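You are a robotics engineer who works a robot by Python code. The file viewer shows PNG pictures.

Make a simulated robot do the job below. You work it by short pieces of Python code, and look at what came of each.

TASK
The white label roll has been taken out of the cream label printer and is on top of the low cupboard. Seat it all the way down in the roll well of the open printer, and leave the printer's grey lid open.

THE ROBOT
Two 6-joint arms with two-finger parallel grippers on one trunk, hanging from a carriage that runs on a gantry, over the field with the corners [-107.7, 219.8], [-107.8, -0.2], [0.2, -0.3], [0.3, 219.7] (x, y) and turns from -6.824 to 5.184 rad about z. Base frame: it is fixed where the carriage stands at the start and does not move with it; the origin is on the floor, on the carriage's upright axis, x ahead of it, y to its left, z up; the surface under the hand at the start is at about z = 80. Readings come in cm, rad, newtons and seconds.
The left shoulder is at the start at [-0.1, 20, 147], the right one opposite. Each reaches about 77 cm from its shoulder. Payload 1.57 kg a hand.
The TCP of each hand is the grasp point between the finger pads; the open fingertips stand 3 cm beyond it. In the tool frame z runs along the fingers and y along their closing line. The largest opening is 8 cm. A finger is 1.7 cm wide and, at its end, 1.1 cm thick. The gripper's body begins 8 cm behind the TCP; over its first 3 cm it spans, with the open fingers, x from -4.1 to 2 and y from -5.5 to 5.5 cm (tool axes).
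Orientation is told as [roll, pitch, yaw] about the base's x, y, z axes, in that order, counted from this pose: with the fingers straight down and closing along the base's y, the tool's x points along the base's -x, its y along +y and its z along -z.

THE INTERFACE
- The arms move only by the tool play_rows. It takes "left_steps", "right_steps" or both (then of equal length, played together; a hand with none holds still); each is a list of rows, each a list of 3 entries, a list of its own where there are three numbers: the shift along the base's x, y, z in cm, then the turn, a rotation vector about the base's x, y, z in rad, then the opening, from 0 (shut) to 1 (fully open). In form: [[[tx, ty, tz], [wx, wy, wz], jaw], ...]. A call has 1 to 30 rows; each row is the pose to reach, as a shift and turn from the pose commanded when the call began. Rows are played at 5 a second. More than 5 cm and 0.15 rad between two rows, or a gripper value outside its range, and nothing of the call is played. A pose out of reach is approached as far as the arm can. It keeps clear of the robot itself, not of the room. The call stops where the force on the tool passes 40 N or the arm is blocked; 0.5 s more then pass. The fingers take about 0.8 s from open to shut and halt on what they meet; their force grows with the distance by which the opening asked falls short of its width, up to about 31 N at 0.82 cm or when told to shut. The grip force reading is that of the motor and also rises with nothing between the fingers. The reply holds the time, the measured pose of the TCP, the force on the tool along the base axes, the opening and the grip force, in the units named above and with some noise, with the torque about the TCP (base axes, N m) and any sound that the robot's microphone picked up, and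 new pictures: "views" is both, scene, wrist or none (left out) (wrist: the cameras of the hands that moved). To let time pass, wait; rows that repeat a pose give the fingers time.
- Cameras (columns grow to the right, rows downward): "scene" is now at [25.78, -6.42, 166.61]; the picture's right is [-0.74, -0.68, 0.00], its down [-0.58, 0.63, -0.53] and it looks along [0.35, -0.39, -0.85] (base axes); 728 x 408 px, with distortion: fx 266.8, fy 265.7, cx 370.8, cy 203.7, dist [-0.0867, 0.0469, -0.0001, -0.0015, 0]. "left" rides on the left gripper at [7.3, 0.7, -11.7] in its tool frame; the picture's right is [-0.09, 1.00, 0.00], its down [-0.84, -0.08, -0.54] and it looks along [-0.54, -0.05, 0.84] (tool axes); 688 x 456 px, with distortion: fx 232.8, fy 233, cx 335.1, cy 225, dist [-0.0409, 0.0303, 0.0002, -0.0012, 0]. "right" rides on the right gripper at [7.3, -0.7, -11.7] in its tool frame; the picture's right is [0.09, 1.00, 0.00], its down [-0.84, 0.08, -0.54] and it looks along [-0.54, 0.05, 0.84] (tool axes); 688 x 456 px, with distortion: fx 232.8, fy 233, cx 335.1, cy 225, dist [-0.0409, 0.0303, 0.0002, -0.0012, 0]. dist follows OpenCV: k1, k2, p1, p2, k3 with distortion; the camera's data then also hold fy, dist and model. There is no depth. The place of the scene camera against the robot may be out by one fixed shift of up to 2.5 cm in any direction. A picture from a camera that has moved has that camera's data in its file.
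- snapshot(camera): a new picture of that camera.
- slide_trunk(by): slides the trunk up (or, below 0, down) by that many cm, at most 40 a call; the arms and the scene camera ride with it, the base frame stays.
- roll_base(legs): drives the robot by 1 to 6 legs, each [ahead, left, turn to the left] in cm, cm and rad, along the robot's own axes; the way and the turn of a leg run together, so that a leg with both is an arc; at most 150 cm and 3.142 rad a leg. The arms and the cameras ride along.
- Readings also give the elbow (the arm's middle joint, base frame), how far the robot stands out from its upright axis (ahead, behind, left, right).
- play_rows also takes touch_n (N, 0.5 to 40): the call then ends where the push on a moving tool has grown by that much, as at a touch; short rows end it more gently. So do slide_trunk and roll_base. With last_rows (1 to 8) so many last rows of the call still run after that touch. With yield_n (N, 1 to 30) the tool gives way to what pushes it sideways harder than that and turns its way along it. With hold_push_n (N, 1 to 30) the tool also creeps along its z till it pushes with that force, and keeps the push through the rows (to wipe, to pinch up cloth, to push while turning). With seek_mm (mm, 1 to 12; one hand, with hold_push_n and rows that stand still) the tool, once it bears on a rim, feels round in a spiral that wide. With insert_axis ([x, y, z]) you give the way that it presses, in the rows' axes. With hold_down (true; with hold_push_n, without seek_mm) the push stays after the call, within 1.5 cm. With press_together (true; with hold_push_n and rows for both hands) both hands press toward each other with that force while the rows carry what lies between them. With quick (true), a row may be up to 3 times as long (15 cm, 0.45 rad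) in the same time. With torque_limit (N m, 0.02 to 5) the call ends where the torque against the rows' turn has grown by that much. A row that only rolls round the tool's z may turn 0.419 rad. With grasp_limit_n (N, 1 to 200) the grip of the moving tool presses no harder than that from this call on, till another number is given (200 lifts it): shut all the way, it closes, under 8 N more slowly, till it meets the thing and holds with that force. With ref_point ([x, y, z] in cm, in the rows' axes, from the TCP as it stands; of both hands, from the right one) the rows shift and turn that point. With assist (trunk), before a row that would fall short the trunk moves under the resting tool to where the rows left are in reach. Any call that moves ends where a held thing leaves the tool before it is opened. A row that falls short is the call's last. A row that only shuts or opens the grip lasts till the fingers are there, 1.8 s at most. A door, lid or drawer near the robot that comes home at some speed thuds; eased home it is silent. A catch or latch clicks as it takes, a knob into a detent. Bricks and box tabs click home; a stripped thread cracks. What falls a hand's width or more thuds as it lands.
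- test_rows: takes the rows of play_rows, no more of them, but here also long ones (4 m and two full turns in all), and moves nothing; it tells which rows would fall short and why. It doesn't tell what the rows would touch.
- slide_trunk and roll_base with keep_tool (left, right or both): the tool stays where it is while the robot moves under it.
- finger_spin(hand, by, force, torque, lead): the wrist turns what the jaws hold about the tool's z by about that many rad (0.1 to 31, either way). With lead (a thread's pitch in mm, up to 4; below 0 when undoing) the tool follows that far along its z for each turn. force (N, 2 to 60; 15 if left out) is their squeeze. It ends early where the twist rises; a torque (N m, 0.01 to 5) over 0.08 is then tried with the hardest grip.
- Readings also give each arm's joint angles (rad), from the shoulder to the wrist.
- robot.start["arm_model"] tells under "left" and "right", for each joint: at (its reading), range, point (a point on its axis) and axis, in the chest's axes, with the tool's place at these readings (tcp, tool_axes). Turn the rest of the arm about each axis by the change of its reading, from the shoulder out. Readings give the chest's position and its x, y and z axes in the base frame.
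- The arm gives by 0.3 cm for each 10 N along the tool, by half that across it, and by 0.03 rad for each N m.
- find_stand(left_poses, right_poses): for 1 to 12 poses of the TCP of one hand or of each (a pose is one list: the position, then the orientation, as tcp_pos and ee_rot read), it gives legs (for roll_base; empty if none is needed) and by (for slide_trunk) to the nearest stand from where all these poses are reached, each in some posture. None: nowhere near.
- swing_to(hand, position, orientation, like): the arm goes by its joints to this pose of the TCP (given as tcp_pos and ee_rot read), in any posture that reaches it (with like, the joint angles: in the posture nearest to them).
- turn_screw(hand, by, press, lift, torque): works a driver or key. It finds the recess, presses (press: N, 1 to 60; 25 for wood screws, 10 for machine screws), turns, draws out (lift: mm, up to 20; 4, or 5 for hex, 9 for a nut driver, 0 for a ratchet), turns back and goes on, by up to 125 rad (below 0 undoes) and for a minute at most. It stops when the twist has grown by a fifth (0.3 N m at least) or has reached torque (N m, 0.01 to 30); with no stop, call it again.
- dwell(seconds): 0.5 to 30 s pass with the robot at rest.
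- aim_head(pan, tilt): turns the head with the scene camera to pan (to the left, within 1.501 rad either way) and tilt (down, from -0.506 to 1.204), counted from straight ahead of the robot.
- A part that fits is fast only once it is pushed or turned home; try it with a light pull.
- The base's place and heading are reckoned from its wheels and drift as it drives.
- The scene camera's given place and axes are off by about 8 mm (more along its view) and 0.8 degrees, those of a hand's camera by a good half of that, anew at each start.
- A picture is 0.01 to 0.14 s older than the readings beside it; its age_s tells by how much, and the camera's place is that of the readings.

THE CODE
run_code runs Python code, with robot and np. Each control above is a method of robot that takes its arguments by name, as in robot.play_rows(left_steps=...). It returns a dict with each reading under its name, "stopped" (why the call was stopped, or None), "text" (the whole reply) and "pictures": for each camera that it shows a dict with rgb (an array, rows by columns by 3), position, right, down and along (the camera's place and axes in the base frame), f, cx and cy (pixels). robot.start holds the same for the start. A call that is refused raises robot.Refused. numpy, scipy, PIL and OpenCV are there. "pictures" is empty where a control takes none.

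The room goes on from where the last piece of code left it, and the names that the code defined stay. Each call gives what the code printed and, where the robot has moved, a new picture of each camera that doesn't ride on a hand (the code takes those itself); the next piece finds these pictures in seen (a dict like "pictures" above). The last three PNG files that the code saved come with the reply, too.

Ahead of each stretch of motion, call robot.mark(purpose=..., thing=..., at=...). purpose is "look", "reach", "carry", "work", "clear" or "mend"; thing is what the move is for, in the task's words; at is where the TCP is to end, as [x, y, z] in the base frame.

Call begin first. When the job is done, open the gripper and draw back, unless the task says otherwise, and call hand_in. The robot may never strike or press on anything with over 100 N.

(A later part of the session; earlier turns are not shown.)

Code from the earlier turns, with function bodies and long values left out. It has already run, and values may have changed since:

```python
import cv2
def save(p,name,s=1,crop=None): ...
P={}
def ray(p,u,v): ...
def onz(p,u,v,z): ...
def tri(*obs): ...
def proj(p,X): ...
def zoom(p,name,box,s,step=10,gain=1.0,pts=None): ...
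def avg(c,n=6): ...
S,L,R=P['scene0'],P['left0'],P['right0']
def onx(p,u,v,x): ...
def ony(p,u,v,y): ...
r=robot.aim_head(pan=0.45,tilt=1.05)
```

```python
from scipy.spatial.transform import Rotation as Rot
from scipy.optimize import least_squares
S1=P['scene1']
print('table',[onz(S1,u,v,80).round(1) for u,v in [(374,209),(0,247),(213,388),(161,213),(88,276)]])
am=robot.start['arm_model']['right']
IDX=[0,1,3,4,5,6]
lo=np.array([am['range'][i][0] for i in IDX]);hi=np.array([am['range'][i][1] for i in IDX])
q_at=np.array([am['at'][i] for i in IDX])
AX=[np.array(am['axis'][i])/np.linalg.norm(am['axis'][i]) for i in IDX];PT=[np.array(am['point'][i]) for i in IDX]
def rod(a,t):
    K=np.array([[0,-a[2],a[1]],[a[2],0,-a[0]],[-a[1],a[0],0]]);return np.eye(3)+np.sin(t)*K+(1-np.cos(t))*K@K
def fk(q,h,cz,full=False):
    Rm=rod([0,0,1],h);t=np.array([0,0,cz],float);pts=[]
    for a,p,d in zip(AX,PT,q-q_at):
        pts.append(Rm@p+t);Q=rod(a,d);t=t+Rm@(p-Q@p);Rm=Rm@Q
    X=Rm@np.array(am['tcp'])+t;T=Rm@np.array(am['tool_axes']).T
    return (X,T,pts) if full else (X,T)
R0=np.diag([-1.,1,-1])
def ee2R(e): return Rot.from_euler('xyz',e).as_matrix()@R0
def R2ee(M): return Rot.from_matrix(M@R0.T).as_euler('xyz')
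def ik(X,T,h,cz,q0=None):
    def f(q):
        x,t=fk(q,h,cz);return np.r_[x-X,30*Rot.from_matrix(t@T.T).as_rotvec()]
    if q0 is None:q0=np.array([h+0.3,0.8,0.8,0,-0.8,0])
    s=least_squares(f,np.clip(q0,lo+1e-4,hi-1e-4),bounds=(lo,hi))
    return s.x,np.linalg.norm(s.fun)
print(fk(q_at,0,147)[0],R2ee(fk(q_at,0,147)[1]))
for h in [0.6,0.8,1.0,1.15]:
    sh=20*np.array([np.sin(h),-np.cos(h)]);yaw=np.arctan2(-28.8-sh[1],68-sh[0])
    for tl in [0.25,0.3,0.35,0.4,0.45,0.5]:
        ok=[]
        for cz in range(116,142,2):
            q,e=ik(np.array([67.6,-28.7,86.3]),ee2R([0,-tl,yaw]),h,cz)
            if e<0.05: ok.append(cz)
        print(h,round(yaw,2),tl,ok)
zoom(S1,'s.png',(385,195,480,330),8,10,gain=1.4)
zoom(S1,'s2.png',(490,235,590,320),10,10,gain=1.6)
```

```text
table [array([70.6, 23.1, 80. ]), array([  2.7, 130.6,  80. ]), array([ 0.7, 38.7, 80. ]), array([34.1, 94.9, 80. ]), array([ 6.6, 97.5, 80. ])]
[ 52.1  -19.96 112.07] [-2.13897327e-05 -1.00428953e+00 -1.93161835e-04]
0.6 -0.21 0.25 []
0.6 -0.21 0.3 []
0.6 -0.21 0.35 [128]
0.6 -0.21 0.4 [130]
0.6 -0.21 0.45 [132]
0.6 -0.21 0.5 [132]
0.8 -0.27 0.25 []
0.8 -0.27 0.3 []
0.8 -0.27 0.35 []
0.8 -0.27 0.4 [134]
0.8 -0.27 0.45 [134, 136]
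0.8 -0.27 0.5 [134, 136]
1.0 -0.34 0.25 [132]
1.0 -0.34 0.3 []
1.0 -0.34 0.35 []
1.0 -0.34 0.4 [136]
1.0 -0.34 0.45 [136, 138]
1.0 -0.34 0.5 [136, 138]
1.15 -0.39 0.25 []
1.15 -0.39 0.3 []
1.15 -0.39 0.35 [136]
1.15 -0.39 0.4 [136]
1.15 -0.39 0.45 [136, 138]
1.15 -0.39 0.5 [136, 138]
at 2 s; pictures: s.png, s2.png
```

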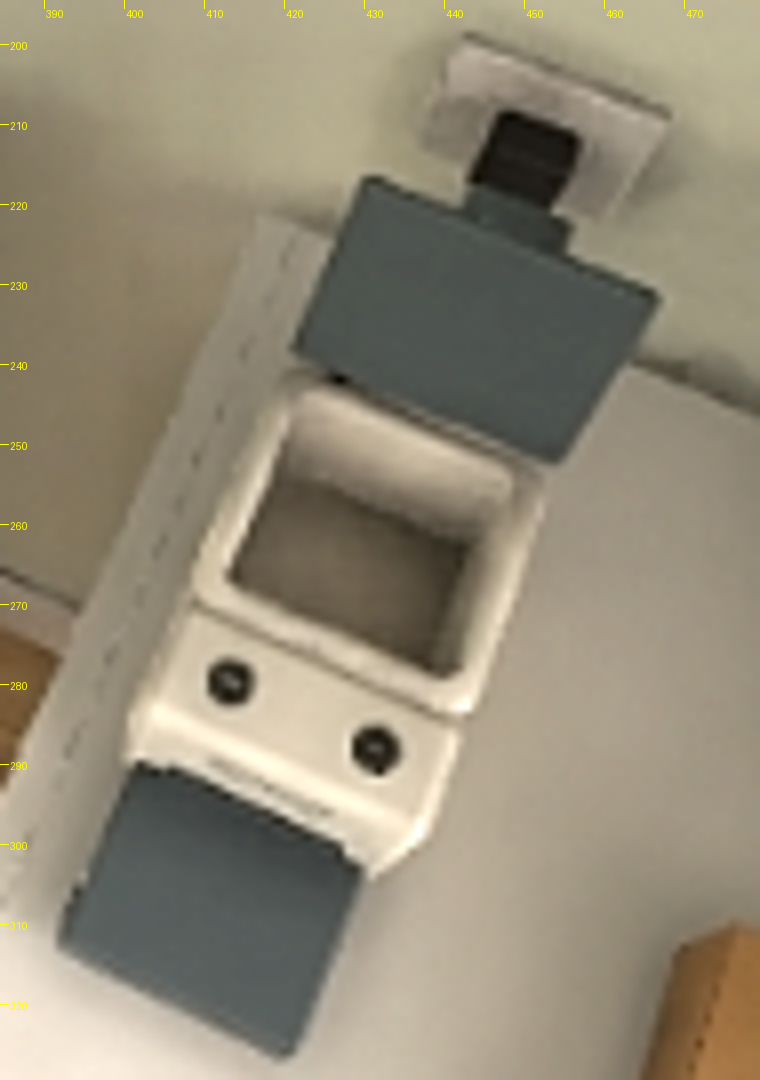

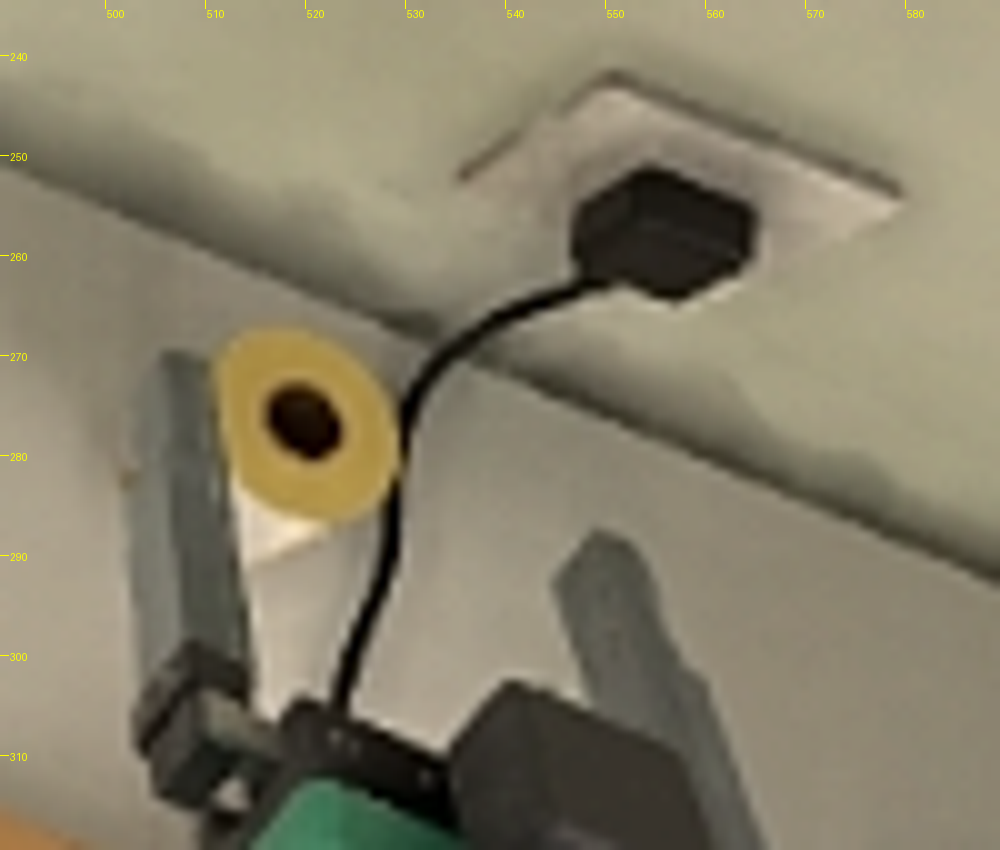

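```python
for tl in [0.0,0.2,0.3,0.4,0.45,0.5,0.6,0.7]:
    for yaw in [-0.35]:
        r=robot.find_stand(right_poses=[[67.6,-28.7,86.3,0,-tl,yaw]])
        print(tl,yaw,r['legs'],r['by'])
for tl in [0.25,0.35]:
    for yaw in [0.5,0.9,1.2]:
        r=robot.find_stand(right_poses=[[67.6,-28.7,86.3,0,-tl,yaw]])
        print(tl,yaw,r['legs'],r['by'])
# analytic wrist-centre IK
u0=(PT[2]-PT[1])[[0,2]];f0=(PT[4]-PT[2])[[0,2]];L1=np.linalg.norm(u0);L2=np.linalg.norm(f0)
a1=np.arctan2(u0[1],u0[0]);a2=np.arctan2(f0[1],f0[0]);LW=np.linalg.norm(np.array(am['tcp'])-PT[4])
fa=np.arctan2(AX[3][2],AX[3][0])
print(L1,L2,LW,'straight at q4',q_at[2]-(a2-a1))
def aik(X,T,h,cz):
    Rh=rod([0,0,1],-h);W=Rh@(X-LW*T[:,2])-[0,-19.96,cz];z=Rh@T[:,2]
    az=np.arctan2(W[1],W[0]);rr=np.hypot(W[0],W[1]);d=np.linalg.norm(W)
    c=(d*d-L1*L1-L2*L2)/(2*L1*L2)
    if abs(c)>1:return []
    b=np.arccos(c);A1=np.arctan2(W[2],rr)-np.arctan2(L2*np.sin(b),L1+L2*np.cos(b))
    q=[-az,q_at[1]+A1-a1,q_at[2]+b-(a2-a1)]
    F=fa+(A1+b-a2);z=rod([0,0,1],-az)@z
    e1=np.array([np.cos(F),0,np.sin(F)]);e3=np.array([-np.sin(F),0,np.cos(F)])
    bend=np.arccos(z@e1)
    return [np.array(q+[np.arctan2(z[1],-z@e3),-bend]),np.array(q+[np.arctan2(-z[1],z@e3),bend])]
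def marg(q): return min(np.min(q-lo[:5]),np.min(hi[:5]-q))
for h in [0.9,1.15]:
  for tl in [0.1,0.15,0.2,0.25,0.3,0.35,0.4,0.45,0.5]:
    for k in (0,1):
        best=(-9,)
        for yaw in np.arange(-1.6,1.6,0.05):
            T=ee2R([0,-tl,yaw]);X=np.array([68,-28.9,84])-2.3*T[:,2]
            for cz in np.arange(100,142,0.5):
                s=aik(X,T,h,cz)
                if s and marg(s[k])>best[0]: best=(round(marg(s[k]),3),round(yaw,2),cz,s[k].round(2))
        print(h,tl,k,best)
```

```text
0.0 -0.35 None None
0.2 -0.35 None None
0.3 -0.35 None None
0.4 -0.35 None None
0.45 -0.35 None None
0.5 -0.35 None None
0.6 -0.35 None None
0.7 -0.35 None None
0.25 0.5 None None
0.25 0.9 None None
0.25 1.2 None None
0.35 0.5 None None
0.35 0.9 None None
0.35 1.2 None None
30.475803516888607 23.742200824691885 22.501222189027867 straight at q4 0.25116029589860767
0.9 0.1 0 (np.float64(-0.403), np.float64(-0.3), np.float64(122.5), array([ 1.21,  1.2 ,  0.27,  0.  , -1.36]))
0.9 0.1 1 (np.float64(-0.182), np.float64(0.95), np.float64(109.0), array([ 1.25,  1.42,  0.32, -3.04,  1.72]))
0.9 0.15 0 (np.float64(-0.286), np.float64(-0.05), np.float64(126.0), array([ 1.22,  1.13,  0.26,  0.04, -1.25]))
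0.9 0.15 1 (np.float64(-0.128), np.float64(-1.6), np.float64(104.5), array([1.14, 1.49, 0.35, 2.99, 1.81]))
0.9 0.2 0 (np.float64(-0.2), np.float64(-0.1), np.float64(129.0), array([ 1.23,  1.04,  0.31,  0.05, -1.16]))
0.9 0.2 1 (np.float64(-0.074), np.float64(0.95), np.float64(103.5), array([ 1.29,  1.44,  0.5 , -2.94,  1.89]))
0.9 0.25 0 (np.float64(-0.092), np.float64(-0.15), np.float64(131.5), array([ 1.22,  0.99,  0.31,  0.05, -1.05]))
0.9 0.25 1 (np.float64(-0.018), np.float64(-1.55), np.float64(100.5), array([1.1 , 1.49, 0.51, 2.88, 1.93]))
0.9 0.3 0 (np.float64(0.019), np.float64(-0.15), np.float64(133.5), array([ 1.23,  0.95,  0.29,  0.07, -0.94]))
0.9 0.3 1 (np.float64(0.039), np.float64(-1.55), np.float64(100.0), array([1.07, 1.47, 0.56, 2.82, 1.95]))
0.9 0.35 0 (np.float64(0.095), np.float64(-0.5), np.float64(135.0), array([ 1.17,  0.9 ,  0.3 , -0.1 , -0.87]))
0.9 0.35 1 (np.float64(0.091), np.float64(-1.6), np.float64(104.0), array([1.05, 1.36, 0.62, 2.77, 1.91]))
0.9 0.4 0 (np.float64(0.204), np.float64(-0.15), np.float64(136.5), array([ 1.24,  0.87,  0.28,  0.11, -0.76]))
0.9 0.4 1 (np.float64(0.14), np.float64(1.05), np.float64(104.5), array([ 1.38,  1.38,  0.52, -2.72,  1.87]))
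0.9 0.45 0 (np.float64(0.241), np.float64(-0.15), np.float64(137.5), array([ 1.24,  0.8 ,  0.36,  0.13, -0.72]))
0.9 0.45 1 (np.float64(0.186), np.float64(1.05), np.float64(107.5), array([ 1.4 ,  1.31,  0.54, -2.68,  1.82]))
0.9 0.5 0 (np.float64(0.322), np.float64(-0.2), np.float64(138.5), array([ 1.23,  0.76,  0.37,  0.11, -0.64]))
0.9 0.5 1 (np.float64(0.231), np.float64(1.05), np.float64(109.5), array([ 1.42,  1.28,  0.51, -2.63,  1.76]))
1.15 0.1 0 (np.float64(-0.351), np.float64(-0.65), np.float64(125.5), array([ 1.53,  1.14,  0.27, -0.03, -1.31]))
1.15 0.1 1 (np.float64(-0.173), np.float64(0.95), np.float64(101.5), array([ 1.59,  1.5 ,  0.47, -3.04,  1.95]))
1.15 0.15 0 (np.float64(-0.25), np.float64(-0.1), np.float64(128.5), array([ 1.57,  1.07,  0.28,  0.05, -1.21]))
1.15 0.15 1 (np.float64(-0.118), np.float64(0.9), np.float64(100.5), array([ 1.61,  1.48,  0.54, -2.98,  1.99]))
1.15 0.2 0 (np.float64(-0.121), np.float64(-0.4), np.float64(131.5), array([ 1.54,  1.01,  0.27, -0.  , -1.08]))
1.15 0.2 1 (np.float64(-0.062), np.float64(0.95), np.float64(101.5), array([ 1.64,  1.44,  0.58, -2.92,  1.99]))
1.15 0.25 0 (np.float64(-0.05), np.float64(-0.5), np.float64(133.5), array([ 1.53,  0.94,  0.31, -0.03, -1.01]))
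1.15 0.25 1 (np.float64(-0.005), np.float64(0.95), np.float64(100.0), array([ 1.66,  1.47,  0.58, -2.87,  2.  ]))
1.15 0.3 0 (np.float64(0.017), np.float64(-0.6), np.float64(135.0), array([ 1.51,  0.89,  0.34, -0.09, -0.94]))
1.15 0.3 1 (np.float64(0.045), np.float64(1.0), np.float64(104.5), array([ 1.68,  1.35,  0.64, -2.82,  1.96]))
1.15 0.35 0 (np.float64(0.113), np.float64(-0.6), np.float64(136.5), array([ 1.51,  0.86,  0.33, -0.11, -0.85]))
1.15 0.35 1 (np.float64(0.093), np.float64(1.0), np.float64(107.5), array([ 1.7 ,  1.28,  0.66, -2.77,  1.91]))
1.15 0.4 0 (np.float64(0.22), np.float64(-0.5), np.float64(138.0), array([ 1.52,  0.82,  0.32, -0.07, -0.74]))
1.15 0.4 1 (np.float64(0.139), np.float64(1.0), np.float64(109.5), array([ 1.72,  1.24,  0.65, -2.72,  1.86]))
1.15 0.45 0 (np.float64(0.295), np.float64(-0.5), np.float64(139.0), array([ 1.52,  0.78,  0.33, -0.09, -0.66]))
1.15 0.45 1 (np.float64(0.179), np.float64(-1.6), np.float64(113.5), array([1.35, 1.05, 0.88, 2.68, 1.82]))
1.15 0.5 0 (np.float64(0.317), np.float64(-0.55), np.float64(139.5), array([ 1.5 ,  0.72,  0.41, -0.16, -0.64]))
1.15 0.5 1 (np.float64(0.231), np.float64(-1.45), np.float64(128.5), array([1.33, 0.99, 0.34, 2.63, 1.21]))
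at 2 s; pictures: scene
```

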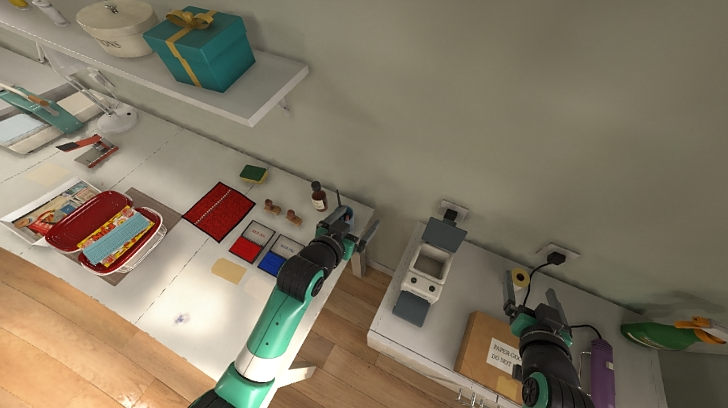

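```python
last=robot.start
def cur(r=None):
    r=r or last
    return np.array(r['right_tcp_pos'],float),ee2R(r['right_ee_rot'])
cmdX,cmdT=cur(robot.start)
def rows_to(way,jaw,X0=None,T0=None,step=2.5,astep=0.08,nmin=2):
    X0=cmdX if X0 is None else X0;T0=cmdT if T0 is None else T0
    rows=[];a,A=X0,T0
    for b,B in way:
        b=np.array(b,float);w=Rot.from_matrix(B@A.T).as_rotvec()
        n=max(nmin,int(np.ceil(max(np.linalg.norm(b-a)/step,np.linalg.norm(w)/astep))))
        for i in range(1,n+1):
            s=i/n;T=Rot.from_rotvec(w*s).as_matrix()@A
            rows.append([(a+(b-a)*s-X0).tolist(),Rot.from_matrix(T@T0.T).as_rotvec().tolist(),jaw])
        a,A=b,B
    return rows
for XA,tl,yw in [([55,-23,100],0.75,-0.2),([57,-23.5,100],0.75,-0.2),([56,-23,99],0.7,-0.2),([57,-23,101],0.8,-0.2)]:
    TA=ee2R([0,-tl,yw]);print(XA,tl)
    for h in [0,0.3,0.6,0.9,1.15]:
        s=aik(np.array(XA,float),TA,h,147);print('  ',h,s[0].round(2) if s else None)
    print(robot.test_rows(right_steps=rows_to([(XA,TA)],1))['text'])
print('pen',tri((L,450,77.5),(S1,337.5,190),(S,115,378)))
```

```text
[55, -23, 100] 0.75
   0 [-0.    0.47  1.02 -0.2  -0.77]
   0.3 [ 0.33  0.24  1.39 -0.15 -0.9 ]
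   0.6 [ 0.72  0.06  1.63 -0.07 -0.94]
   0.9 [ 1.2  -0.05  1.76  0.08 -0.96]
   1.15 [ 1.65 -0.08  1.79  0.24 -0.99]
every row is in reach
[57, -23.5, 100] 0.75
   0 [ 0.01  0.57  0.84 -0.2  -0.69]
   0.3 [ 0.34  0.31  1.28 -0.15 -0.86]
   0.6 [ 0.73  0.13  1.54 -0.06 -0.92]
   0.9 [ 1.2   0.01  1.68  0.08 -0.95]
   1.15 [ 1.63 -0.01  1.71  0.23 -0.98]
every row is in reach
[56, -23, 99] 0.7
   0 [ 0.    0.57  0.84 -0.19 -0.73]
   0.3 [ 0.33  0.31  1.28 -0.14 -0.9 ]
   0.6 [ 0.72  0.12  1.54 -0.06 -0.97]
   0.9 [ 1.19  0.01  1.68  0.07 -0.99]
   1.15 [ 1.62 -0.02  1.71  0.2  -1.02]
every row is in reach
[57, -23, 101] 0.8
   0 [-0.    0.53  0.93 -0.23 -0.69]
   0.3 [ 0.32  0.28  1.34 -0.17 -0.84]
   0.6 [ 0.71  0.1   1.59 -0.08 -0.89]
   0.9 [ 1.18 -0.02  1.73  0.07 -0.92]
   1.15 [ 1.62 -0.04  1.76  0.24 -0.95]
every row is in reach
pen (array([66.45, 34.65, 93.2 ]), [0.57, 1.17, 1.63])
at 2 s; pictures: scene
```

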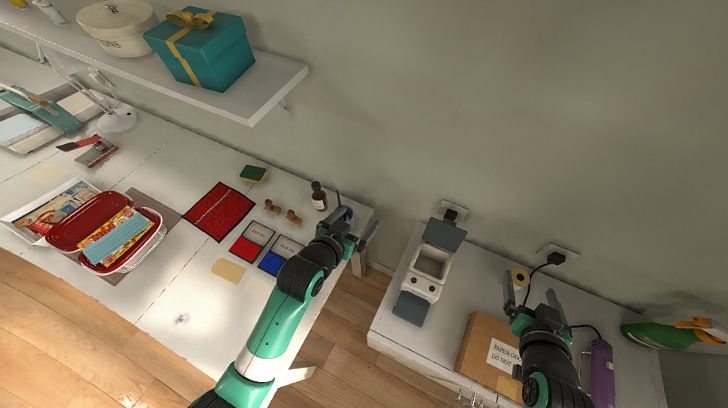

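```python
def show(r):
    print(r['stopped'],{k:r[k] for k in ['right_tcp_pos','right_ee_rot','right_contact_force','right_wrist_torque','right_grip_width','right_finger_force','right_joint angles','robot x, y, heading','chest position']})
def go(way,jaw,step=2.5,astep=0.08,nmin=2,**kw):
    global cmdX,cmdT,last
    rows=rows_to(way,jaw,step=step,astep=astep,nmin=nmin)
    t=robot.test_rows(right_steps=rows)['text']
    if 'every row is in reach' not in t: print('NOT PLAYED',t);return None
    r=robot.play_rows(right_steps=rows,**kw);last=r;show(r)
    if r['stopped']: cmdX,cmdT=cur(r);print(r['text'])
    else: cmdX,cmdT=np.array(way[-1][0],float),way[-1][1]
    return r
XA=np.array([53.5,-20,101.]);TA=ee2R([0,-0.7,0.0])
print(aik(XA,TA,0,147)[0])
robot.mark(purpose='reach',thing='white label roll',at=[67.3,-28.6,86.2])
r=go([(XA,TA)],1)
P['r1']=avg('right',4);save(P['r1'],'r.png',2)
```

```text
[ 1.02552721e-03  4.19441233e-01  1.18752296e+00  8.38771701e-04
 -9.06993593e-01]
None {'right_tcp_pos': [53.64, -19.88, 100.83], 'right_ee_rot': [0.002, -0.705, -0.001], 'right_contact_force': [0.0, -0.5, 0.4], 'right_wrist_torque': [0.0, 0.0, 0.0], 'right_grip_width': 8.02, 'right_finger_force': 0.1, 'right_joint angles': [-0.002, 0.426, 0.0, 1.175, 0.0, -0.894, 0.002], 'robot x, y, heading': [0.08, 0.03, -0.001], 'chest position': [-0.1, 0.08, 147.01]}
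at 3 s; pictures: scene, r.png
```

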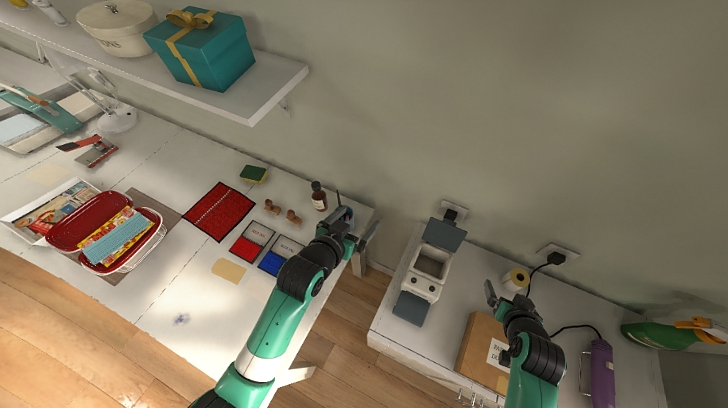

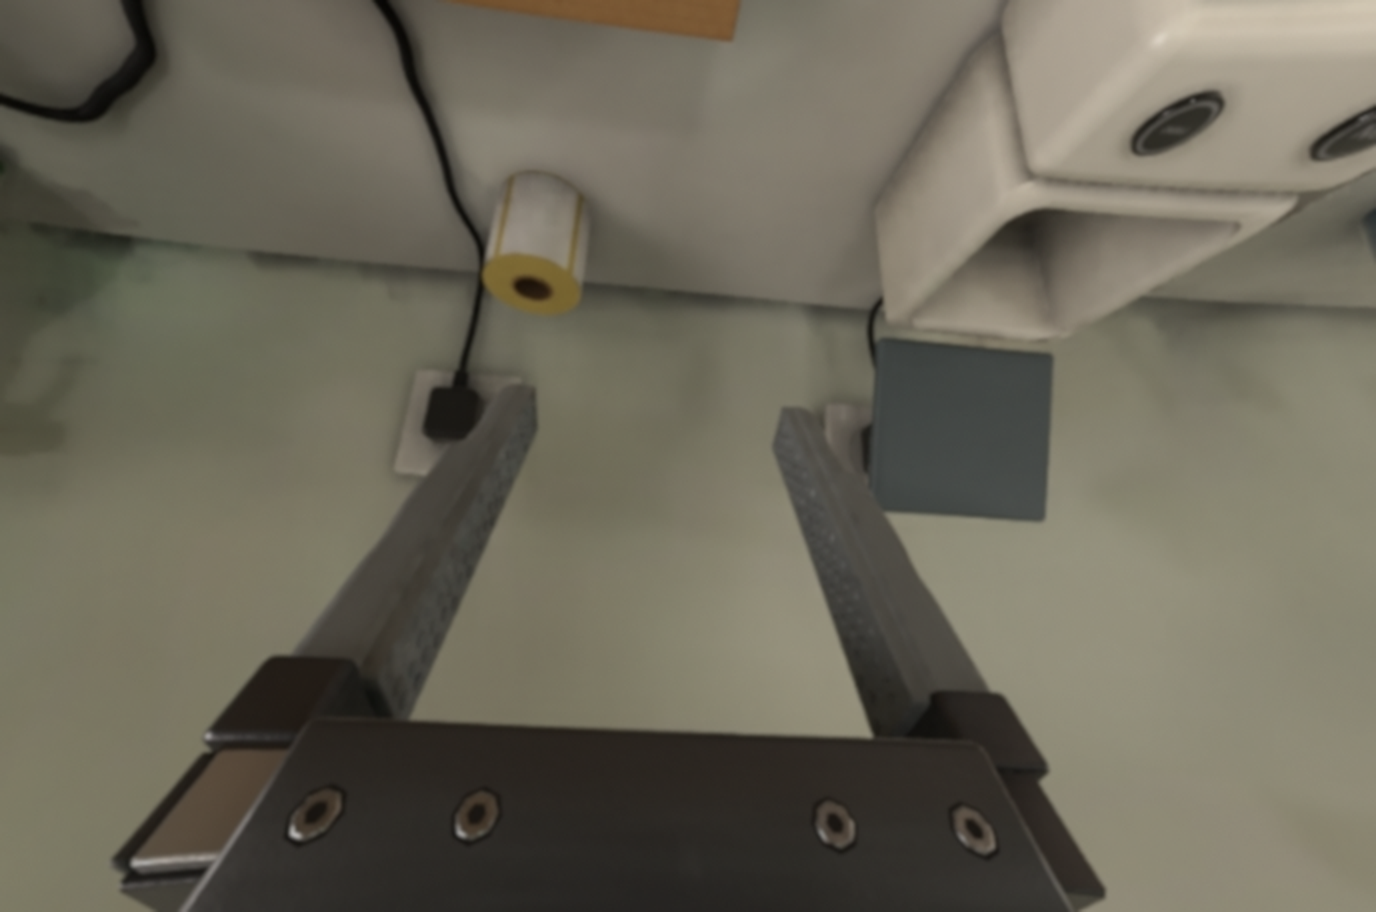

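```python
R1=P['r1'];print({k:v for k,v in R1.items() if k!='rgb'})
zoom(R1,'a.png',(225,70,310,170),10,10,gain=1.5)
zoom(R1,'b.png',(430,70,660,185),6,10,gain=1.5)
P['scene2']=S2=avg('scene',4)
zoom(S2,'c.png',(490,255,545,310),16,5,gain=1.5)
```

```text
{'position': array([ 40.48, -20.6 , 105.17]), 'right': array([-0.0697,  0.9957, -0.0605]), 'down': array([0.2833, 0.0778, 0.9559]), 'along': array([ 0.9565,  0.0495, -0.2876]), 'f': 232.8, 'cx': 335.1, 'cy': 225.0, 'fy': 233.0, 'dist': array([-0.0409,  0.0303,  0.0002, -0.0012,  0.    ]), 'model': 'radial', 'age_s': 0.029}
at 3 s; pictures: a.png, b.png, c.png
```

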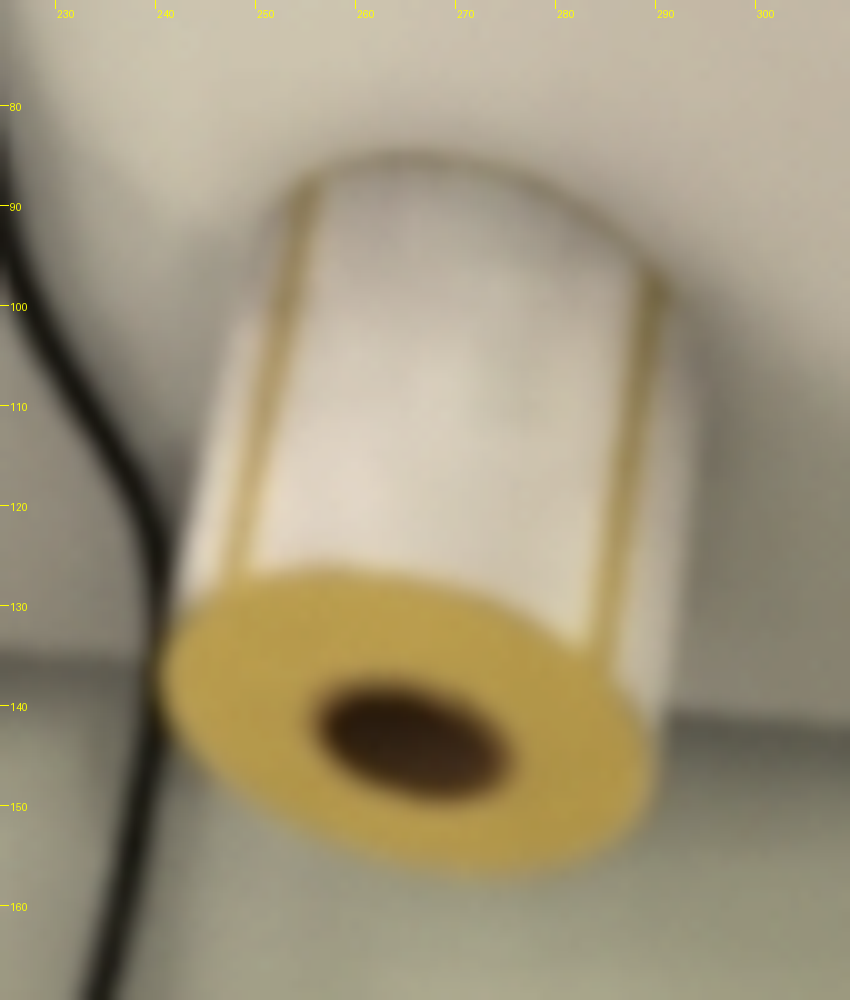

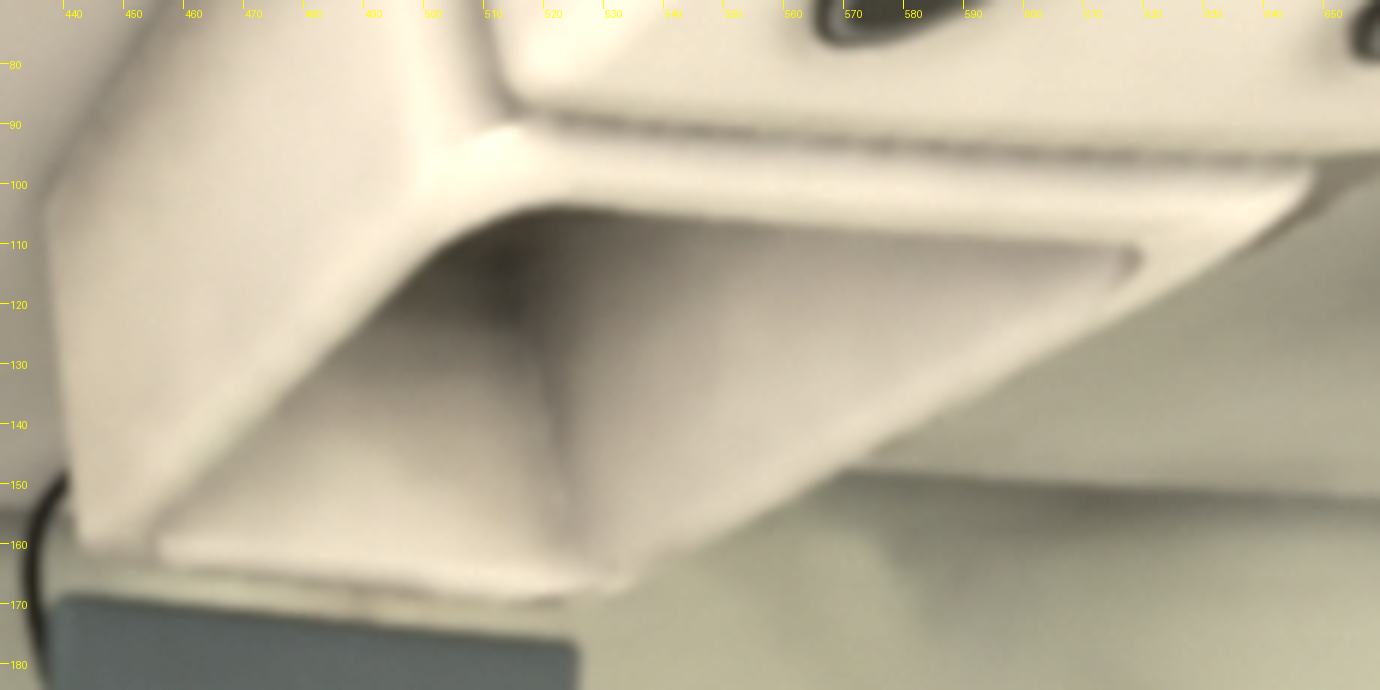

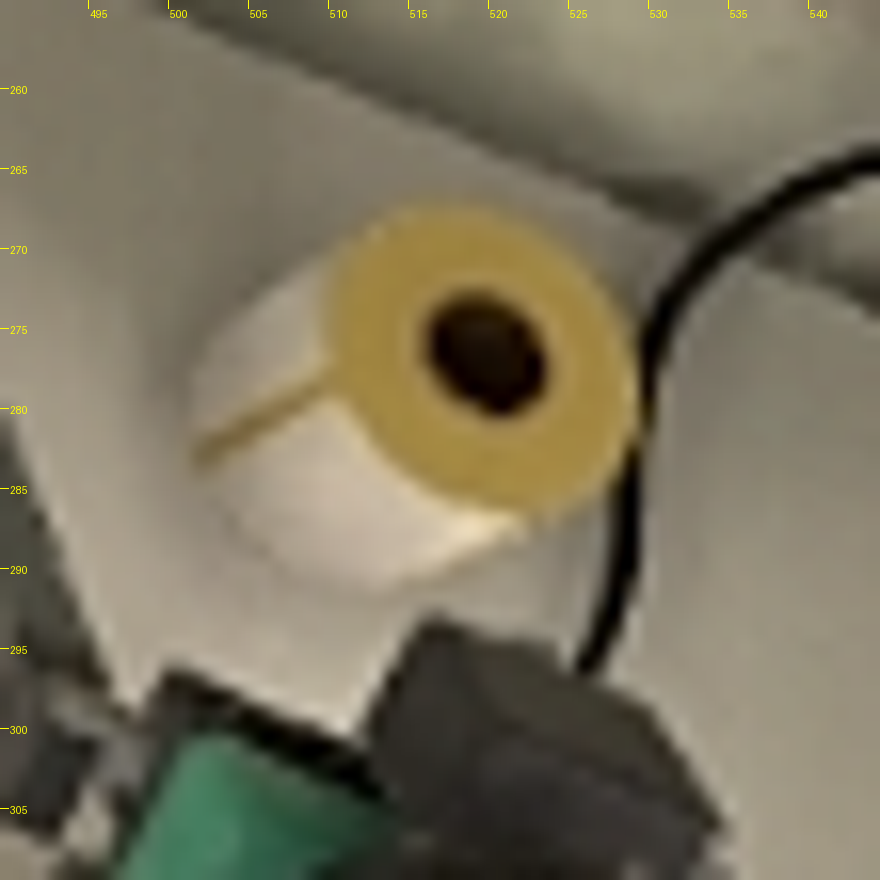

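```python
V={'S':(S,'s'),'S1':(S1,'s'),'L':(L,'l'),'R':(R,'r'),'R1':(R1,'r')}
OBS={
'roll':[('S',322.9,218),('S1',519.8,276.5),('R',272.5,6.5),('R1',265.7,143.3)],
'lhr':[('S',274.8,263.5),('S1',454.5,252.7),('L',100,72),('R',454.5,35.5),('R1',438.5,168)],
'lhl':[('S',244,289.8),('S1',420.7,238.5),('R',551,45.7),('R1',526,176.3)],
'ltr':[('S',258.2,244.8),('S1',467,232),('L',130,161.8),('R',439,133)],
'ltl':[('S',223.5,272.8),('S1',430,216.5),('L',209,155),('R',520.5,142),('R1',522,259.8)],
's1r':[('S',239.5,231.5),('S1',468,209.5),('L',184,163),('R',420,141.5)],
's1l':[('S',215,250.5),('S1',442,199.5),('L',232,159),('R',469,146)],
's2r':[('S',324,168),('S1',580,254.5),('R',211,120.5),('R1',196.5,236)],
'br':[('S',295.4,301.1),('S1',431.4,288.1),('R1',588.5,61.5)],
'bl':[('S',279.5,316.1),('S1',413.2,279.6)],
'parc':[('S',332.5,268),('S1',475.5,310),('R1',366,20.5)],
}
def corr(p,e):
    M=np.stack([p['right'],p['down'],p['along']],1);q=dict(p)
    q['position']=p['position']+M@e[:3];M2=M@Rot.from_rotvec(e[3:]).as_matrix()
    q['right'],q['down'],q['along']=M2.T;return q
SIG={'s':np.r_[[1.2]*3,[0.012]*3],'l':np.r_[[0.35]*3,[0.007]*3],'r':np.r_[[0.35]*3,[0.007]*3]}
def BA():
    names=list(OBS);X0=np.concatenate([tri(*[(V[v][0],a,b) for v,a,b in OBS[n]])[0] for n in names])
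    def f(x):
        E={c:x[6*i:6*i+6] for i,c in enumerate('slr')};res=[E[c]/SIG[c] for c in 'slr']
        C={v:corr(p,E[c]) for v,(p,c) in V.items()}
        for i,n in enumerate(names):
            for v,a,b in OBS[n]: res.append((proj(C[v],x[18+3*i:21+3*i])[0]-[a,b])/0.7)
        return np.concatenate(res)
    s=least_squares(f,np.r_[np.zeros(18),X0],loss='soft_l1')
    E={c:s.x[6*i:6*i+6] for i,c in enumerate('slr')}
    print('rms',np.sqrt(np.mean(s.fun[18:]**2)),{c:E[c].round(3) for c in E})
    for i,n in enumerate(names):print(n,s.x[18+3*i:21+3*i].round(2))
    return E,{n:s.x[18+3*i:21+3*i] for i,n in enumerate(names)}
E,PTS=BA()
C={v:corr(p,E[c]) for v,(p,c) in V.items()}
zt=PTS['roll'][2]
def circ(pts):
    pts=np.array(pts)[:,:2];s=least_squares(lambda x:np.linalg.norm(pts-x[:2],axis=1)-x[2],np.r_[pts.mean(0),3]);return s.x.round(2),np.abs(s.fun).max().round(2)
print(circ([onz(C['R1'],u,v,zt) for u,v in [(240.3,137),(247,128),(258,126),(274,129.5),(285,137),(290,146),(285,154.5),(273,157.3),(258,154.5),(246,147.5)]]))
print('core',circ([onz(C['R1'],u,v,zt) for u,v in [(255.5,141.5),(263,137.2),(276,145),(268,149.7)]]))
for top,bot in [((247.8,127.5),(255.5,86.5)),((284.3,136),(290.3,96)),((259,126),(266,84.5))]:
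    t=onz(C['R1'],*top,zt);b=onx(C['R1'],*bot,t[0]);print(t.round(2),b.round(2))
for z in [88.6,89,89.4]:
    print(z,'front',[onz(C['R1'],u,v,z)[:2].round(2) for u,v in [(525,103.5),(615,110)]],'right',[onz(C['R1'],u,v,z)[:2].round(2) for u,v in [(498,114),(470,142)]],'left',[onz(C['R1'],u,v,z)[:2].round(2) for u,v in [(616,117),(560,146)]],'backouter',[onz(C['R1'],u,v,z)[:2].round(2) for u,v in [(460,163.5),(515,169)]])
```

```text
rms 0.42674857199782873 {'s': array([ 0.445,  0.346,  0.954,  0.014,  0.005, -0.012]), 'l': array([-0.145,  0.035, -0.03 ,  0.   , -0.001, -0.008]), 'r': array([-0.346, -0.896,  0.969, -0.01 ,  0.005,  0.002])}
roll [ 67.22 -28.95  86.37]
lhr [64.49 -7.84 89.31]
lhl [64.36  3.13 89.45]
ltr [66.89 -7.62 99.31]
ltl [66.92  3.13 99.28]
s1r [75.55 -6.42 97.27]
s1l [75.57  1.86 97.21]
s2r [ 75.51 -39.17  97.33]
br [51.32 -5.12 89.25]
bl [51.29  0.42 89.5 ]
parc [ 51.78 -19.11  86.91]
(array([ 67.26, -28.93,   3.16]), np.float64(0.11))
core (array([ 67.36, -28.92,   1.29]), np.float64(0.02))
[ 64.47 -30.4   86.37] [ 64.47 -30.45  80.32]
[ 65.43 -26.32  86.37] [ 65.43 -26.29  80.29]
[ 64.03 -29.01  86.37] [ 64.03 -29.08  80.3 ]
88.6 front [array([55.14, -5.38]), array([55.16,  1.86])] right [array([56.44, -6.61]), array([60.33, -6.56])] left [array([55.8 ,  2.82]), array([59.63,  2.41])] backouter [array([64.26, -5.22]), array([64.27,  1.75])]
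89 front [array([54.78, -5.78]), array([54.8 ,  1.27])] right [array([56.04, -6.98]), array([59.83, -6.93])] left [array([55.42,  2.2 ]), array([59.15,  1.81])] backouter [array([63.67, -5.62]), array([63.68,  1.16])]
89.4 front [array([54.42, -6.19]), array([54.43,  0.68])] right [array([55.65, -7.36]), array([59.34, -7.3 ])] left [array([55.04,  1.59]), array([58.67,  1.2 ])] backouter [array([63.07, -6.03]), array([63.08,  0.57])]
at 3 s; pictures: none, as the robot has not moved
```

```python
R1b=avg('right',16);Lb=avg('left',16);S2=avg('scene',16)
def enh(p,g=0.55):
    q=dict(p);a=p['rgb'].astype(np.float32).mean(2);l=np.log(a+3)
    hp=l-cv2.GaussianBlur(l,(0,0),4)
    o=np.clip(128+500*hp+50*(l-4.6),0,255);q['rgb']=np.dstack([o]*3).astype(np.uint8);return q
zoom(enh(R1b),'a.png',(440,85,640,185),7,10)
zoom(enh(Lb),'b.png',(40,0,200,75),8,10)
zoom(enh(S2),'c.png',(400,232,460,292),16,5)
```

```text
at 3 s; pictures: a.png, b.png, c.png
```

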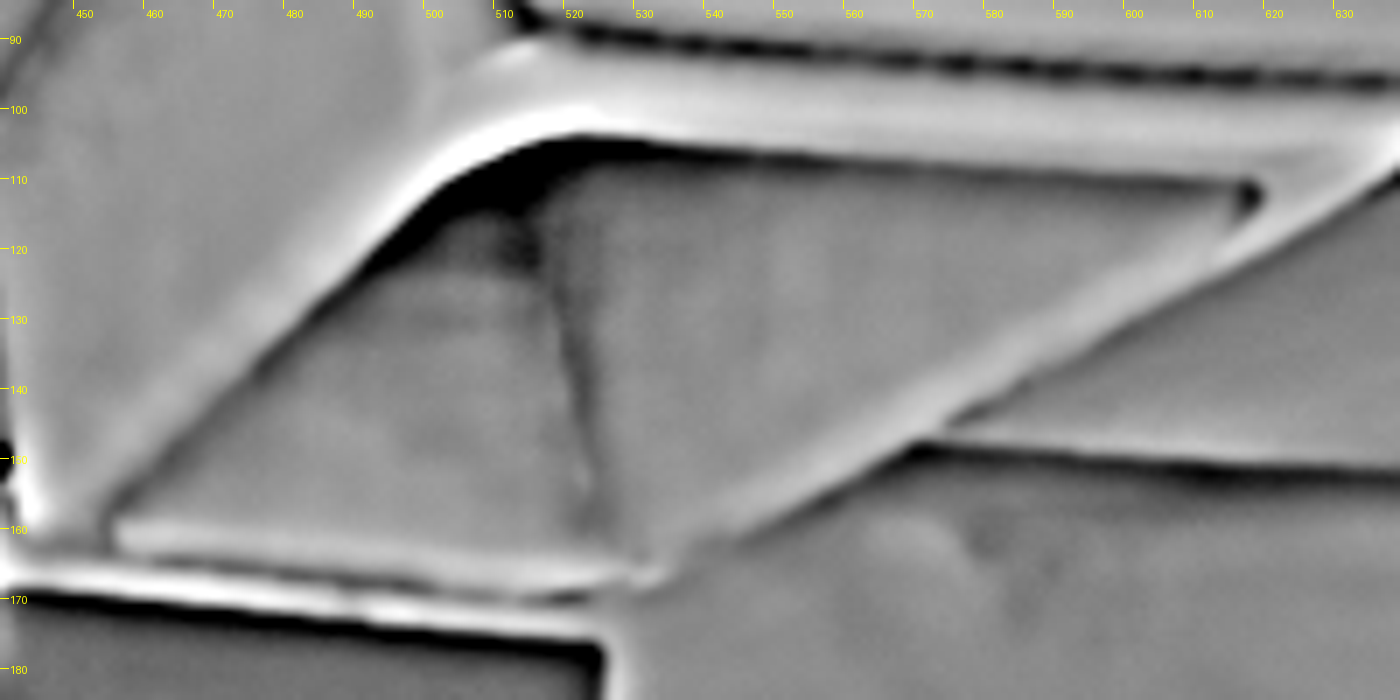

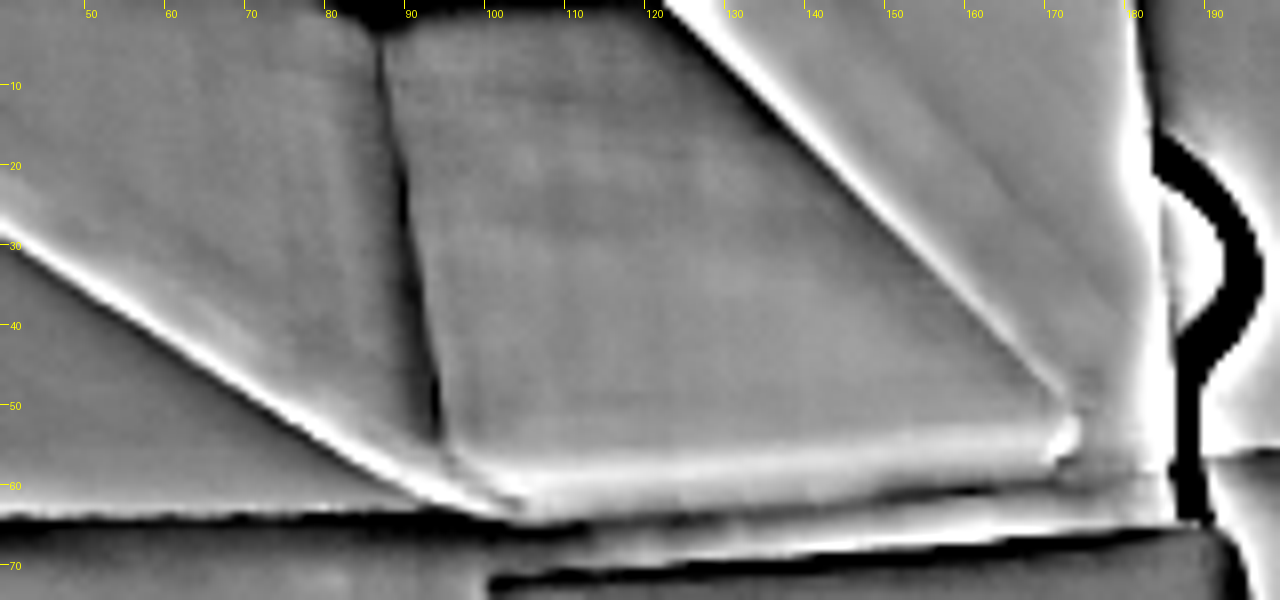

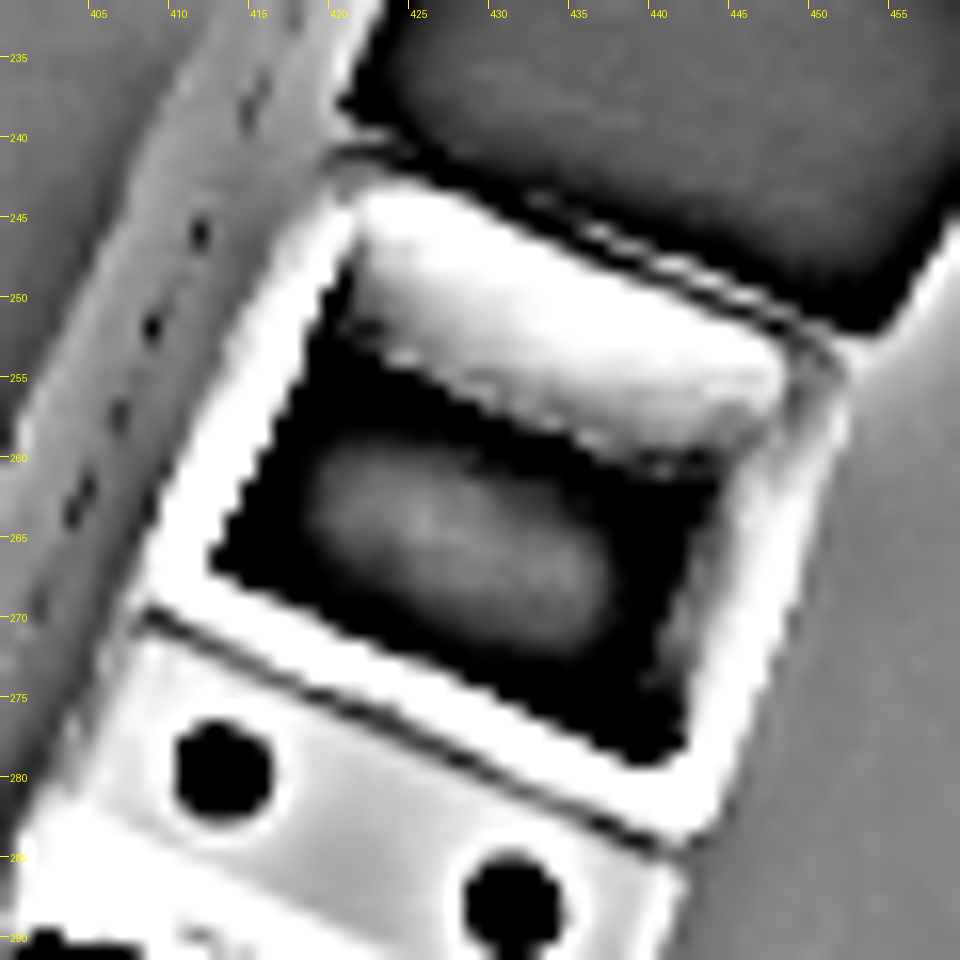

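```python
def line_y(*obs):
    A=[];b=[]
    for v,u,w in obs:
        o,d=ray(C[v],u,w);n=np.array([-d[2],d[0]]);n/=np.linalg.norm(n);A.append(n);b.append(n@o[[0,2]])
    x=np.linalg.lstsq(np.array(A),np.array(b),rcond=None)[0];return x.round(2),(np.array(A)@x-b).round(2)
def line_x(*obs):
    A=[];b=[]
    for v,u,w in obs:
        o,d=ray(C[v],u,w);n=np.array([-d[2],d[1]]);n/=np.linalg.norm(n);A.append(n);b.append(n@o[[1,2]])
    x=np.linalg.lstsq(np.array(A),np.array(b),rcond=None)[0];return x.round(2),(np.array(A)@x-b).round(2)
print('floor back',line_y(('L',100,1.5),('R1',503,122.5),('S1',432,258),('S',270,286)))
print('corner BR floor',tri((C['L'],87,3),(C['S1'],444,262.3),(C['S'],280.5,277)))
print('corner BL floor',tri((C['R1'],517,124),(C['S1'],420.5,253.3),(C['S'],259.5,296)))
print('front inner top',line_y(('R1',570,106.7),('S1',426,273.6),('S',280,299.8)))
print('groove',line_y(('R1',580,93.3),('S1',425,277.4),('S',282,303)))
print('back outer top',line_y(('R1',490,166.8),('L',130,62.5),('R',510,32.5),('S1',437,247.8),('S',262,277.3)))
for x in [62.6,62.8,63.0]:
    print(x,onx(C['L'],87,3,x).round(2),onx(C['L'],94.5,55,x).round(2),onx(C['R1'],517,124,x).round(2),onx(C['R1'],524.5,150,x).round(2))
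for z in [89.0,89.3]:
    print(z,'S1',[onz(C['S1'],u,v,z)[:2].round(2) for u,v in [(412.5,267),(419.5,251),(426,273.6),(442.3,277)]],'S',[onz(C['S'],u,v,z)[:2].round(2) for u,v in [(281,275.5),(291,286),(280,299.8)]],'L',[onz(C['L'],u,v,z)[:2].round(2) for u,v in [(124,2),(168,46),(42,30),(85,59)]])
```

```text
floor back (array([62.24, 83.93]), array([-0.03,  0.04,  0.1 , -0.11]))
corner BR floor (array([62.74, -6.48, 83.34]), [0.23, 0.21, 0.19])
corner BL floor (array([62.31,  1.4 , 83.61]), [0.22, 0.22, 0.27])
front inner top (array([54.82, 88.91]), array([ 0.  ,  0.06, -0.07]))
groove (array([53.67, 88.91]), array([ 0.01,  0.1 , -0.11]))
back outer top (array([63.86, 88.92]), array([ 0.  , -0.  ,  0.  ,  0.05, -0.05]))
62.6 [62.6  -6.01 83.73] [62.6  -6.15 88.94] [62.6   1.39 83.54] [62.6  1.7 87.1]
62.8 [62.8  -6.23 83.52] [62.8  -6.37 88.77] [62.8   1.6  83.35] [62.8   1.91 86.94]
63.0 [63.   -6.44 83.32] [63.   -6.58 88.6 ] [63.    1.81 83.16] [63.    2.12 86.78]
89.0 S1 [array([54.84,  1.99]), array([60.42,  1.93]), array([54.72, -2.31]), array([55.84, -6.97])] S [array([60.27, -6.8 ]), array([55.7, -6.9]), array([54.86, -2.31])] L [array([57.54,  2.41]), array([61.98,  2.41]), array([59.81, -7.41]), array([62.99, -7.64])]
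89.3 S1 [array([54.73,  2.  ]), array([60.3 ,  1.94]), array([54.61, -2.29]), array([55.73, -6.93])] S [array([60.13, -6.8 ]), array([55.58, -6.9 ]), array([54.74, -2.32])] L [array([57.25,  2.67]), array([61.63,  2.67]), array([59.49, -7.01]), array([62.62, -7.23])]
at 3 s; pictures: none, as the robot has not moved
```

```python
# finger profile from the left camera
Xl=np.array(robot.start['left_tcp_pos']);Tl=ee2R(robot.start['left_ee_rot'])
def tool_pt(p,X,T,u,v,ax,val):
    o,d=ray(p,u,v);o=T.T@(o-X);d=T.T@d;return (o+d*(val-o[ax])/d[ax]).round(2)
zoom(Lb,'a.png',(200,170,460,280),5,10,gain=1.2)
for u,v in [(273,195),(263,195),(256,202),(245,220),(235,224),(387,185),(399,185),(407,194),(415,207),(424,209)]:print((u,v),tool_pt(Lb,Xl,Tl,u,v,0,0.85))
for XB,tl in [([57,-24,98],0.7),([58,-24,98],0.72),([58,-24,97],0.75),([59,-24.5,98],0.75),([59,-24.5,97.5],0.77)]:
    TB=ee2R([0,-tl,-0.25]);print(XB,tl)
    for h in [0,0.5,0.95]:
        s=aik(np.array(XB,float),TB,h,147);print('  ',h,s[0].round(2) if s else None)
for h in [0.8,0.95,1.1]:
  for tl in [0.3,0.35]:
    T=ee2R([0,-tl,-0.33]);X=np.array([67.25,-28.95,84.8])-3*T[:,2]
    print(h,tl,X.round(1),[(cz,aik(X,T,h,cz)[0][[2,4]].round(2).tolist()) for cz in range(132,141) if aik(X,T,h,cz)])
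    T=ee2R([0,-tl,0.7]);X=np.array([58.7,-2.35,88])-3*T[:,2]
    print('   well',X.round(1),[(cz,aik(X,T,h,cz)[0][[2,3,4]].round(2).tolist()) for cz in range(140,156,2) if aik(X,T,h,cz)])
```

```text
(273, 195) [ 0.85 -4.44  2.7 ]
(263, 195) [ 0.85 -5.19  2.85]
(256, 202) [ 0.85 -5.39  1.83]
(245, 220) [ 0.85 -5.37 -0.43]
(235, 224) [ 0.85 -5.83 -0.79]
(387, 185) [0.85 3.34 2.73]
(399, 185) [0.85 4.1  2.57]
(407, 194) [0.85 4.27 1.14]
(415, 207) [ 0.85  4.28 -0.53]
(424, 209) [ 0.85  4.68 -0.82]
[57, -24, 98] 0.7
   0 [ 0.01  0.67  0.59 -0.27 -0.6 ]
   0.5 [ 0.59  0.22  1.36 -0.13 -0.9 ]
   0.95 [ 1.27  0.04  1.61  0.05 -0.94]
[58, -24, 98] 0.72
   0 [ 0.01  0.78  0.35 -0.37 -0.45]
   0.5 [ 0.58  0.25  1.31 -0.15 -0.85]
   0.95 [ 1.26  0.06  1.57  0.05 -0.91]
[58, -24, 97] 0.75
   0 None
   0.5 [ 0.58  0.24  1.26 -0.17 -0.77]
   0.95 [ 1.26  0.05  1.52  0.06 -0.82]
[59, -24.5, 98] 0.75
   0 None
   0.5 [ 0.59  0.27  1.26 -0.15 -0.79]
   0.95 [ 1.27  0.08  1.52  0.06 -0.85]
[59, -24.5, 97.5] 0.77
   0 None
   0.5 [ 0.59  0.27  1.23 -0.16 -0.74]
   0.95 [ 1.27  0.07  1.5   0.06 -0.8 ]
0.8 0.3 [ 66.4 -28.7  87.7] [(132, [0.73, -1.23]), (133, [0.65, -1.17]), (134, [0.55, -1.1]), (135, [0.4, -1.0])]
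   well [58.  -2.9 90.9] [(140, [1.23, 0.15, -1.39]), (142, [1.13, 0.15, -1.3]), (144, [1.02, 0.16, -1.21]), (146, [0.87, 0.17, -1.1]), (148, [0.68, 0.18, -0.96])]
0.8 0.35 [ 66.3 -28.6  87.6] [(132, [0.85, -1.24]), (133, [0.79, -1.19]), (134, [0.72, -1.13]), (135, [0.64, -1.07]), (136, [0.52, -0.98])]
   well [57.9 -3.  90.8] [(140, [1.28, 0.18, -1.36]), (142, [1.18, 0.19, -1.27]), (144, [1.07, 0.19, -1.18]), (146, [0.93, 0.2, -1.08]), (148, [0.76, 0.22, -0.95]), (150, [0.48, 0.26, -0.77])]
0.95 0.3 [ 66.4 -28.7  87.7] [(132, [0.87, -1.3]), (133, [0.81, -1.25]), (134, [0.75, -1.2]), (135, [0.67, -1.14]), (136, [0.57, -1.06]), (137, [0.4, -0.96])]
   well [58.  -2.9 90.9] [(140, [1.37, 0.16, -1.45]), (142, [1.28, 0.17, -1.37]), (144, [1.17, 0.17, -1.28]), (146, [1.05, 0.18, -1.18]), (148, [0.91, 0.19, -1.07]), (150, [0.72, 0.2, -0.94]), (152, [0.31, 0.26, -0.69])]
0.95 0.35 [ 66.3 -28.6  87.6] [(132, [0.97, -1.29]), (133, [0.92, -1.25]), (134, [0.87, -1.2]), (135, [0.8, -1.15]), (136, [0.73, -1.09]), (137, [0.63, -1.02]), (138, [0.51, -0.93])]
   well [57.9 -3.  90.8] [(140, [1.4, 0.2, -1.42]), (142, [1.31, 0.2, -1.33]), (144, [1.21, 0.21, -1.24]), (146, [1.1, 0.21, -1.15]), (148, [0.96, 0.23, -1.04]), (150, [0.78, 0.25, -0.92]), (152, [0.5, 0.29, -0.74])]
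1.1 0.3 [ 66.4 -28.7  87.7] [(132, [0.93, -1.33]), (133, [0.88, -1.29]), (134, [0.82, -1.23]), (135, [0.75, -1.18]), (136, [0.67, -1.12]), (137, [0.56, -1.04]), (138, [0.38, -0.92])]
   well [58.  -2.9 90.9] [(140, [1.46, 0.18, -1.5]), (142, [1.38, 0.18, -1.41]), (144, [1.28, 0.18, -1.33]), (146, [1.17, 0.19, -1.23]), (148, [1.04, 0.2, -1.13]), (150, [0.89, 0.21, -1.02]), (152, [0.68, 0.23, -0.88])]
1.1 0.35 [ 66.3 -28.6  87.6] [(132, [1.02, -1.32]), (133, [0.98, -1.27]), (134, [0.92, -1.23]), (135, [0.86, -1.18]), (136, [0.8, -1.12]), (137, [0.72, -1.06]), (138, [0.62, -0.99]), (139, [0.48, -0.89])]
   well [57.9 -3.  90.8] [(140, [1.49, 0.22, -1.46]), (142, [1.41, 0.22, -1.38]), (144, [1.31, 0.22, -1.29]), (146, [1.2, 0.23, -1.2]), (148, [1.08, 0.24, -1.1]), (150, [0.93, 0.26, -0.99]), (152, [0.73, 0.28, -0.86])]
at 3 s; pictures: a.png
```

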